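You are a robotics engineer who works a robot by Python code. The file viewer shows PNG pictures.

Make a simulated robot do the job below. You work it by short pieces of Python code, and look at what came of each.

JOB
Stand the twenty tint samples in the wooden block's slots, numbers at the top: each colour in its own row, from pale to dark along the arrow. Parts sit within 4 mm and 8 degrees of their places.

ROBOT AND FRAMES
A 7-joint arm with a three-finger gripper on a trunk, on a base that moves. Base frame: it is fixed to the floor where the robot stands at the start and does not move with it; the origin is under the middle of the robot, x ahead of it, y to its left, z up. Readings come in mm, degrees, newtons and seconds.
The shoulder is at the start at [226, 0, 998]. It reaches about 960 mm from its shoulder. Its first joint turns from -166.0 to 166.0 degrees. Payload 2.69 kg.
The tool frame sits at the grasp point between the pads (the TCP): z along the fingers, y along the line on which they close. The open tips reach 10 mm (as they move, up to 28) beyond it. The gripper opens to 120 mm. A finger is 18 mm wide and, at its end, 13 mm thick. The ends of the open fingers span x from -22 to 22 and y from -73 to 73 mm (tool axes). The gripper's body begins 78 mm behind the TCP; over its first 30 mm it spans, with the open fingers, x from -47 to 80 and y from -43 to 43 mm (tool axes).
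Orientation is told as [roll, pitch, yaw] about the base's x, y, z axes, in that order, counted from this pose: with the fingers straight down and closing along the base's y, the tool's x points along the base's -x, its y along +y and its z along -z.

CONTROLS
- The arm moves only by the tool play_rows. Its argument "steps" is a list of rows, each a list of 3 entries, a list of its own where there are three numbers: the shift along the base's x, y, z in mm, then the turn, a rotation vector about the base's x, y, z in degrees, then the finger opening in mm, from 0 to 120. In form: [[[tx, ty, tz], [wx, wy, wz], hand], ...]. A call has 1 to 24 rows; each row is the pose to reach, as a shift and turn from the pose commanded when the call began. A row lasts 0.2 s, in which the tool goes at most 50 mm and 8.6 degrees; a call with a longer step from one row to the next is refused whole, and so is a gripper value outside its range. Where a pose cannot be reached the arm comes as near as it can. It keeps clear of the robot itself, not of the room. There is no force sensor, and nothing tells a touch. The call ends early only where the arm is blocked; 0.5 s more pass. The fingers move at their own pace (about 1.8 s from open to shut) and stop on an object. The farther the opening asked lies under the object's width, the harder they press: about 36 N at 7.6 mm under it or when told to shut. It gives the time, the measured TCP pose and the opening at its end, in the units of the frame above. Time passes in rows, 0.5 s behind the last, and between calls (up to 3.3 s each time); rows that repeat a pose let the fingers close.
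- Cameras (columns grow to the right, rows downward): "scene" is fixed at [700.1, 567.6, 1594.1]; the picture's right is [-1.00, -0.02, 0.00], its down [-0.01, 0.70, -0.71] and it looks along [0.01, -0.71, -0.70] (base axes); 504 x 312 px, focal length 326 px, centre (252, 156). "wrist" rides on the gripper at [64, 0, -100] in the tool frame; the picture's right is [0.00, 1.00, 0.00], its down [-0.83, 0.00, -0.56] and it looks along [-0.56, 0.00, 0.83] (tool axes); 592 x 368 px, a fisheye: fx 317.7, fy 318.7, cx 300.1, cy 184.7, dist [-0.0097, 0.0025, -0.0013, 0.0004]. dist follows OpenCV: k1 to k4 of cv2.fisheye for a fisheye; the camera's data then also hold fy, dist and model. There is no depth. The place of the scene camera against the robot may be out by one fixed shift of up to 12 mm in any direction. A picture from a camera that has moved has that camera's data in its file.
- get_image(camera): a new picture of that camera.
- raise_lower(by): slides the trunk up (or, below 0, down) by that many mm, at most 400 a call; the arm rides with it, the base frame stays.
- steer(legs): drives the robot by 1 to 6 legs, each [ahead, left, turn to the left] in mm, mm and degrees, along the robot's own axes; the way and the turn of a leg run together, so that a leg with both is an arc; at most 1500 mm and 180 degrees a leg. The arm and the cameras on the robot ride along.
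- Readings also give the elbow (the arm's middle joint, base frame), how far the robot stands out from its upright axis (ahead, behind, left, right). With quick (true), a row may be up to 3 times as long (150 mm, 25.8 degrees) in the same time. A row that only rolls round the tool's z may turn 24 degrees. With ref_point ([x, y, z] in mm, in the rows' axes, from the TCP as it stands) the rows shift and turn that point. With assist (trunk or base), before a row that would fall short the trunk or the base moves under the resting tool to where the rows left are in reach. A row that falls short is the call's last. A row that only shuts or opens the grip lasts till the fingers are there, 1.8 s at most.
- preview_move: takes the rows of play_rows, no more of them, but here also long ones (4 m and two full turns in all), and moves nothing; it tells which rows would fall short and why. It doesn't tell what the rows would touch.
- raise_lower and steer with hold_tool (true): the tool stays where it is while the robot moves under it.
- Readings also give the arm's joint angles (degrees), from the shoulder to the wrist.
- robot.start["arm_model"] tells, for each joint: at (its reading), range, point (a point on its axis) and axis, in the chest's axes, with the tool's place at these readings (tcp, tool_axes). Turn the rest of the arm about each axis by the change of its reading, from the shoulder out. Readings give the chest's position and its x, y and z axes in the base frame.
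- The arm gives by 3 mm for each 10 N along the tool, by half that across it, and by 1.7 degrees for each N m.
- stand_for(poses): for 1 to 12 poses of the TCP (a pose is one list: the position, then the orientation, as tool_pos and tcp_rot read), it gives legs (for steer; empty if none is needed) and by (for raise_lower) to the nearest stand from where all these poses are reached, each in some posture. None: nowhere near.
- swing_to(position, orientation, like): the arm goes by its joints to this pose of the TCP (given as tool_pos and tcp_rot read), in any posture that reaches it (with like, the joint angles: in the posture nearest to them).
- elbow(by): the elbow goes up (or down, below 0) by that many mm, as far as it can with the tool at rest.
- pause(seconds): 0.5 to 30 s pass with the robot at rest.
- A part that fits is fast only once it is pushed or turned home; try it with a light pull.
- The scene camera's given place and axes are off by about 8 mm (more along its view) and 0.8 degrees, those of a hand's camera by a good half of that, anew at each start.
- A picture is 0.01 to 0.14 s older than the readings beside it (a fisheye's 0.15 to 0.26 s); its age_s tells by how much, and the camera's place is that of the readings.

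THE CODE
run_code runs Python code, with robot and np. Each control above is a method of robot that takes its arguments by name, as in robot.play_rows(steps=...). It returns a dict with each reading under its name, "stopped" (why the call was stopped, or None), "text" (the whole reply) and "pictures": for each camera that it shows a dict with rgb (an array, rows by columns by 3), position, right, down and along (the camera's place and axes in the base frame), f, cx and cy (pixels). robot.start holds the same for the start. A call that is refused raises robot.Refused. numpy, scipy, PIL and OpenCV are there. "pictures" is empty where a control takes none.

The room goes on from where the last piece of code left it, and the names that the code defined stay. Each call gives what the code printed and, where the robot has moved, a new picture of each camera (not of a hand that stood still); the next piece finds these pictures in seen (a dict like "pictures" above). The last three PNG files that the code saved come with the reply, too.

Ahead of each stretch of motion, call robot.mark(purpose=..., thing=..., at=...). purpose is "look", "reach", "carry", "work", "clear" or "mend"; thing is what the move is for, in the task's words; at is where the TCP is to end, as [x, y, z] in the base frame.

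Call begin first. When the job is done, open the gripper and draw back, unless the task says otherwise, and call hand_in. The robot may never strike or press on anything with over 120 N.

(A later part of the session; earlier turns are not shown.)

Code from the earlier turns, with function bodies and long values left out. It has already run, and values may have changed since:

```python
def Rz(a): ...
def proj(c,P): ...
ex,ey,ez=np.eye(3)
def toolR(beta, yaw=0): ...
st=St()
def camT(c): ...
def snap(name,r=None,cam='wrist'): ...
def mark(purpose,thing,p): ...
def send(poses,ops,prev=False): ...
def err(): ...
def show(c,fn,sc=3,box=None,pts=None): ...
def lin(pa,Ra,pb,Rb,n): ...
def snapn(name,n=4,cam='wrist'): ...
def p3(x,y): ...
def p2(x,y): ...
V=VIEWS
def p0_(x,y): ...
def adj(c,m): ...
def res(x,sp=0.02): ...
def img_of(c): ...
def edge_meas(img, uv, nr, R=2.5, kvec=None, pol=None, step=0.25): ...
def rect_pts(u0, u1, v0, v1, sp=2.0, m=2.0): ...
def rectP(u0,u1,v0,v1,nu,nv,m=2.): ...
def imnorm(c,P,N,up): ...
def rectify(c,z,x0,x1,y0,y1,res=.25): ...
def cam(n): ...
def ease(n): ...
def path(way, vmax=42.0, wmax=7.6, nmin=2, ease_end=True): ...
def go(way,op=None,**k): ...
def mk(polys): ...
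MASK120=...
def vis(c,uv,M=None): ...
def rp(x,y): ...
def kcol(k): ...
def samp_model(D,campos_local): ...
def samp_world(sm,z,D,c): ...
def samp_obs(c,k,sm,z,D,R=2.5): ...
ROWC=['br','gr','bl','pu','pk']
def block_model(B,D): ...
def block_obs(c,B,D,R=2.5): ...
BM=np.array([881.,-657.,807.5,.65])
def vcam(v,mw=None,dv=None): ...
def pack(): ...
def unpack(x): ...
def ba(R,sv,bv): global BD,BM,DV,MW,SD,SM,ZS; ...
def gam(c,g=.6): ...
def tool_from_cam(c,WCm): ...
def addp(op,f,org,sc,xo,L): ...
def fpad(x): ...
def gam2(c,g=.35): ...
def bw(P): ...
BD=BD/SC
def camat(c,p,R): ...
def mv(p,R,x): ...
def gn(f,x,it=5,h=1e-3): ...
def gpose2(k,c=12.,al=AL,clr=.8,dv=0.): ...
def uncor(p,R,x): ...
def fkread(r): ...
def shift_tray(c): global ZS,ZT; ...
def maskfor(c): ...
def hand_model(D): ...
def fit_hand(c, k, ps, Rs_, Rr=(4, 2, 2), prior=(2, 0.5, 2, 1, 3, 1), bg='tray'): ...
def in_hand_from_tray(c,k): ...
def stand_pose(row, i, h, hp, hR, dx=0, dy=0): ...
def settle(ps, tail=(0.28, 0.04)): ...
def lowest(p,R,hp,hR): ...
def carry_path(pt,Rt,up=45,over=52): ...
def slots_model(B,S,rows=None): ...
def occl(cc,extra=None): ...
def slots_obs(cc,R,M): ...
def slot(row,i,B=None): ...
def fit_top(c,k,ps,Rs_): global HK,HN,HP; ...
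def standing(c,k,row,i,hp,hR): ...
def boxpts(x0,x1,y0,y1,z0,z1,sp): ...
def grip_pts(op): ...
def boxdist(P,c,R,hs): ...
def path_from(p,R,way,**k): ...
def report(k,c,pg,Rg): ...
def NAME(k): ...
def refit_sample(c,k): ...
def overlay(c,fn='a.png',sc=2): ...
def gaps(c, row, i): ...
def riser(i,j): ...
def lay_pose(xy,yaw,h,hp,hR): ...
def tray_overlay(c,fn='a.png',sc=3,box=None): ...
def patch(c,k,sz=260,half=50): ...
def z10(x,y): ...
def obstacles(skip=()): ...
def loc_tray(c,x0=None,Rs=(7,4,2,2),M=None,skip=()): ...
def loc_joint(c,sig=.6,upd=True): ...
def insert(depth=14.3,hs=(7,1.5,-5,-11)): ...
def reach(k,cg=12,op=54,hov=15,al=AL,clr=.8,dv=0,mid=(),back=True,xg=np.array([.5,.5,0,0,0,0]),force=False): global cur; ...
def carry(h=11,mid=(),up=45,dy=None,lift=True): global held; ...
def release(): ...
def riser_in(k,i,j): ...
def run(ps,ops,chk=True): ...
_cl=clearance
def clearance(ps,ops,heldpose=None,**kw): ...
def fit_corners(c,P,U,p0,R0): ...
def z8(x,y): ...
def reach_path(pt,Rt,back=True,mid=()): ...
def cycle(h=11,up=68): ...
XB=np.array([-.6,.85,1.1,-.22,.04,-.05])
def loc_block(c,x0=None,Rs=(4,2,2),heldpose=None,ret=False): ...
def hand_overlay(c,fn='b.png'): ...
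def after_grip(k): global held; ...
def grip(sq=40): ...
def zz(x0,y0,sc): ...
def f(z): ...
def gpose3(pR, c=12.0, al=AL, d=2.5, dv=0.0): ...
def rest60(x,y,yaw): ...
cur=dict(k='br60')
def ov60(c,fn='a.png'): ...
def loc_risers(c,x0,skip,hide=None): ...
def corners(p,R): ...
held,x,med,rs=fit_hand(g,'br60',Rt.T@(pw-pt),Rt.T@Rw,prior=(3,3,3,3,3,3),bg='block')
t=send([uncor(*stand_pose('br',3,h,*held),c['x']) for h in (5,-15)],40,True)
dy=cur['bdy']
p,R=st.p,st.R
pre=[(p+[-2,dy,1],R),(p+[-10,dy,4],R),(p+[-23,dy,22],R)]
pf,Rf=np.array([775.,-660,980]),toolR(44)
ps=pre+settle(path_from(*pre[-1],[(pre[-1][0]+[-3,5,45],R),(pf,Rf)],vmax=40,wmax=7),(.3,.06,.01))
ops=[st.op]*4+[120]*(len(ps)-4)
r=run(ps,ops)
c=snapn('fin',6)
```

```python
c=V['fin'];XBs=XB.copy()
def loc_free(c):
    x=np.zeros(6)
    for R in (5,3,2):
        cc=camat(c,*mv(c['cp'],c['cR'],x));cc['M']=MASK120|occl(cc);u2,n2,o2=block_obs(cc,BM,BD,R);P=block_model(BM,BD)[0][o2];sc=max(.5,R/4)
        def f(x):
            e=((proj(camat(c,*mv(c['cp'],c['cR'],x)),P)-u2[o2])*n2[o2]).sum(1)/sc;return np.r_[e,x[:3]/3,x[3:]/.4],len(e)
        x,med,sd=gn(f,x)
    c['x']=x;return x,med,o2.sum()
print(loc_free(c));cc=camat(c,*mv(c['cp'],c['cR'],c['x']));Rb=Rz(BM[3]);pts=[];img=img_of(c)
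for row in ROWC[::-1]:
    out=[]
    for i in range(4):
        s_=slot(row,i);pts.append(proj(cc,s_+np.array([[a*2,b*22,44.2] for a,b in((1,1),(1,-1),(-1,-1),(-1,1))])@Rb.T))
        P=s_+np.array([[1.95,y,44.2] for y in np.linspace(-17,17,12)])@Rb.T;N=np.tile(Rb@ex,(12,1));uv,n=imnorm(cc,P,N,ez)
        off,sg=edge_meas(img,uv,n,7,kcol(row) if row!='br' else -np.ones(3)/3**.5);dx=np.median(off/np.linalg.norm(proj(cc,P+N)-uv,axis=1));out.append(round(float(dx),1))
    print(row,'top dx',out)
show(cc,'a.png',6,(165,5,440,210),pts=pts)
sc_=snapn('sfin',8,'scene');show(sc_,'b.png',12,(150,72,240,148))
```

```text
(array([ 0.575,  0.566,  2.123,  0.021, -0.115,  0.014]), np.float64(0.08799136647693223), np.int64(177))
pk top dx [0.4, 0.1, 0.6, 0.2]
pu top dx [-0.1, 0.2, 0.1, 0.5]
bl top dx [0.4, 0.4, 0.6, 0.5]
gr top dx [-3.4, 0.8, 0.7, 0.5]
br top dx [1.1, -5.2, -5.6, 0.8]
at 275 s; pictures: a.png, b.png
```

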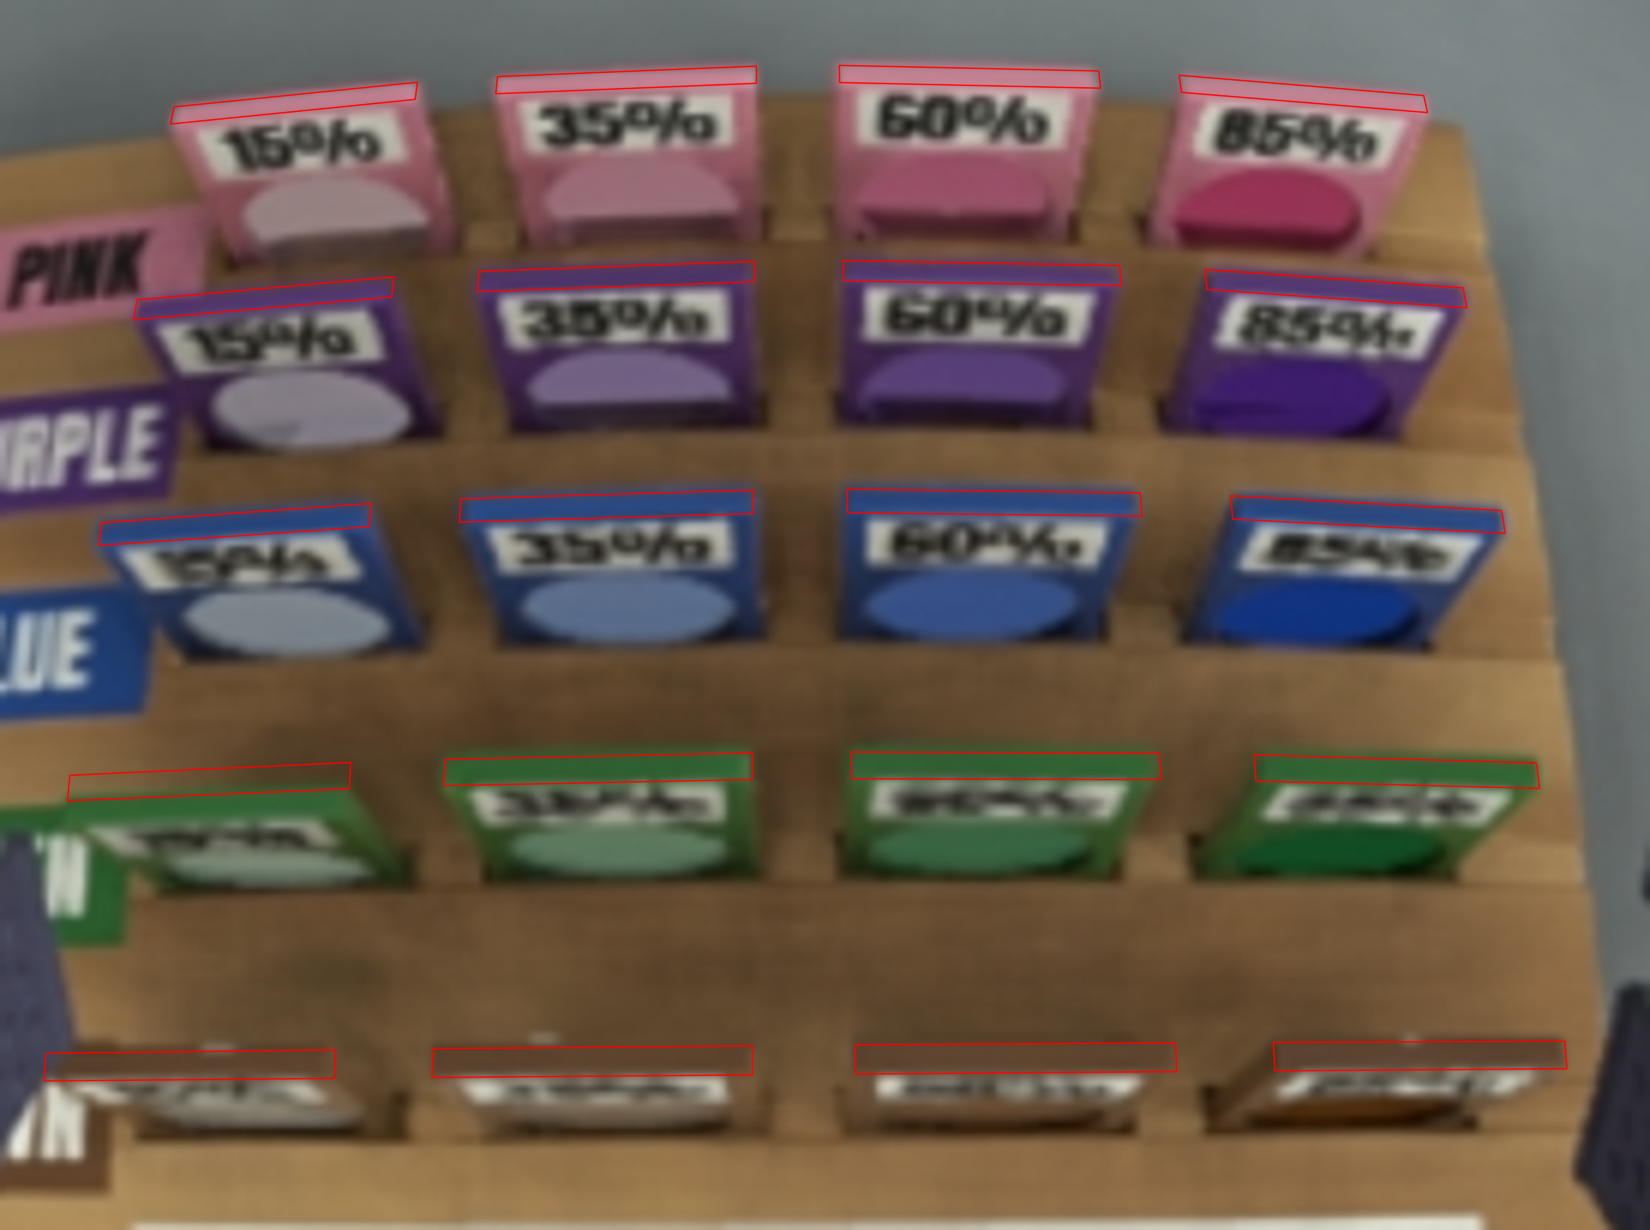

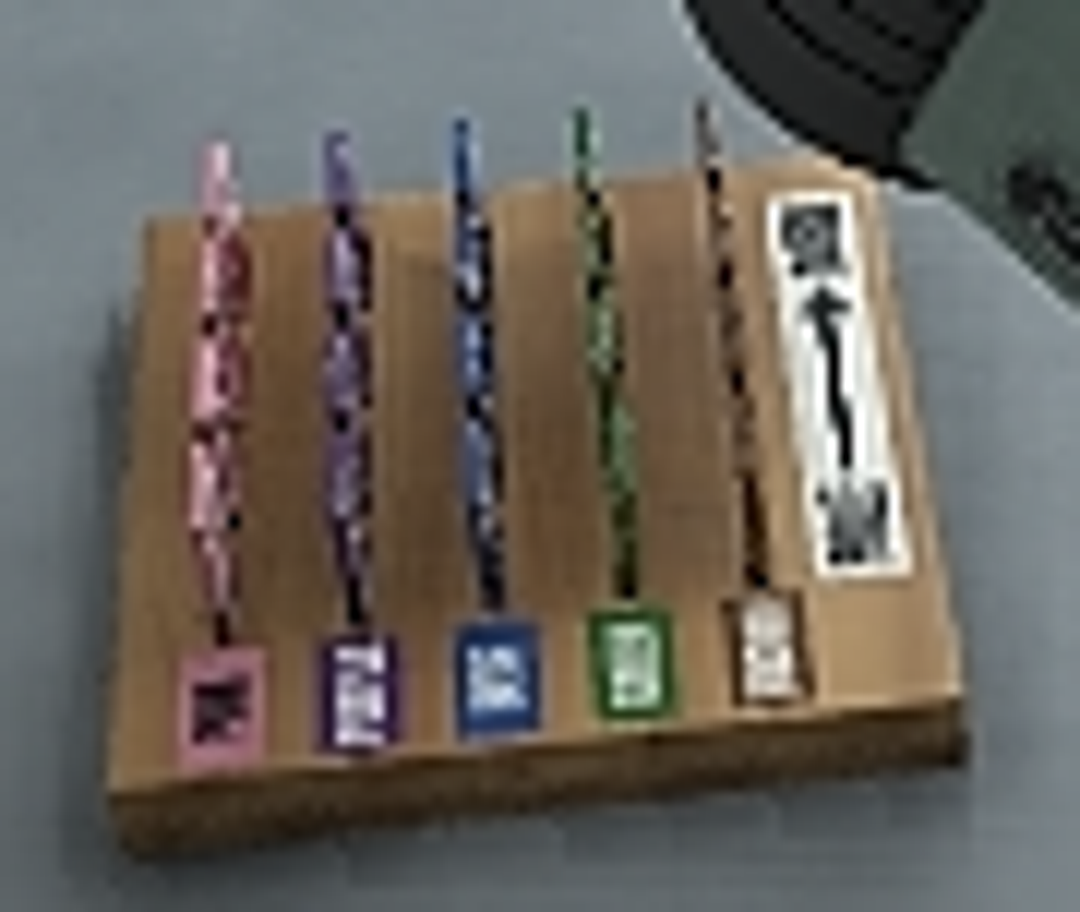

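Request:
hand_in()

```text
Handed in.
```

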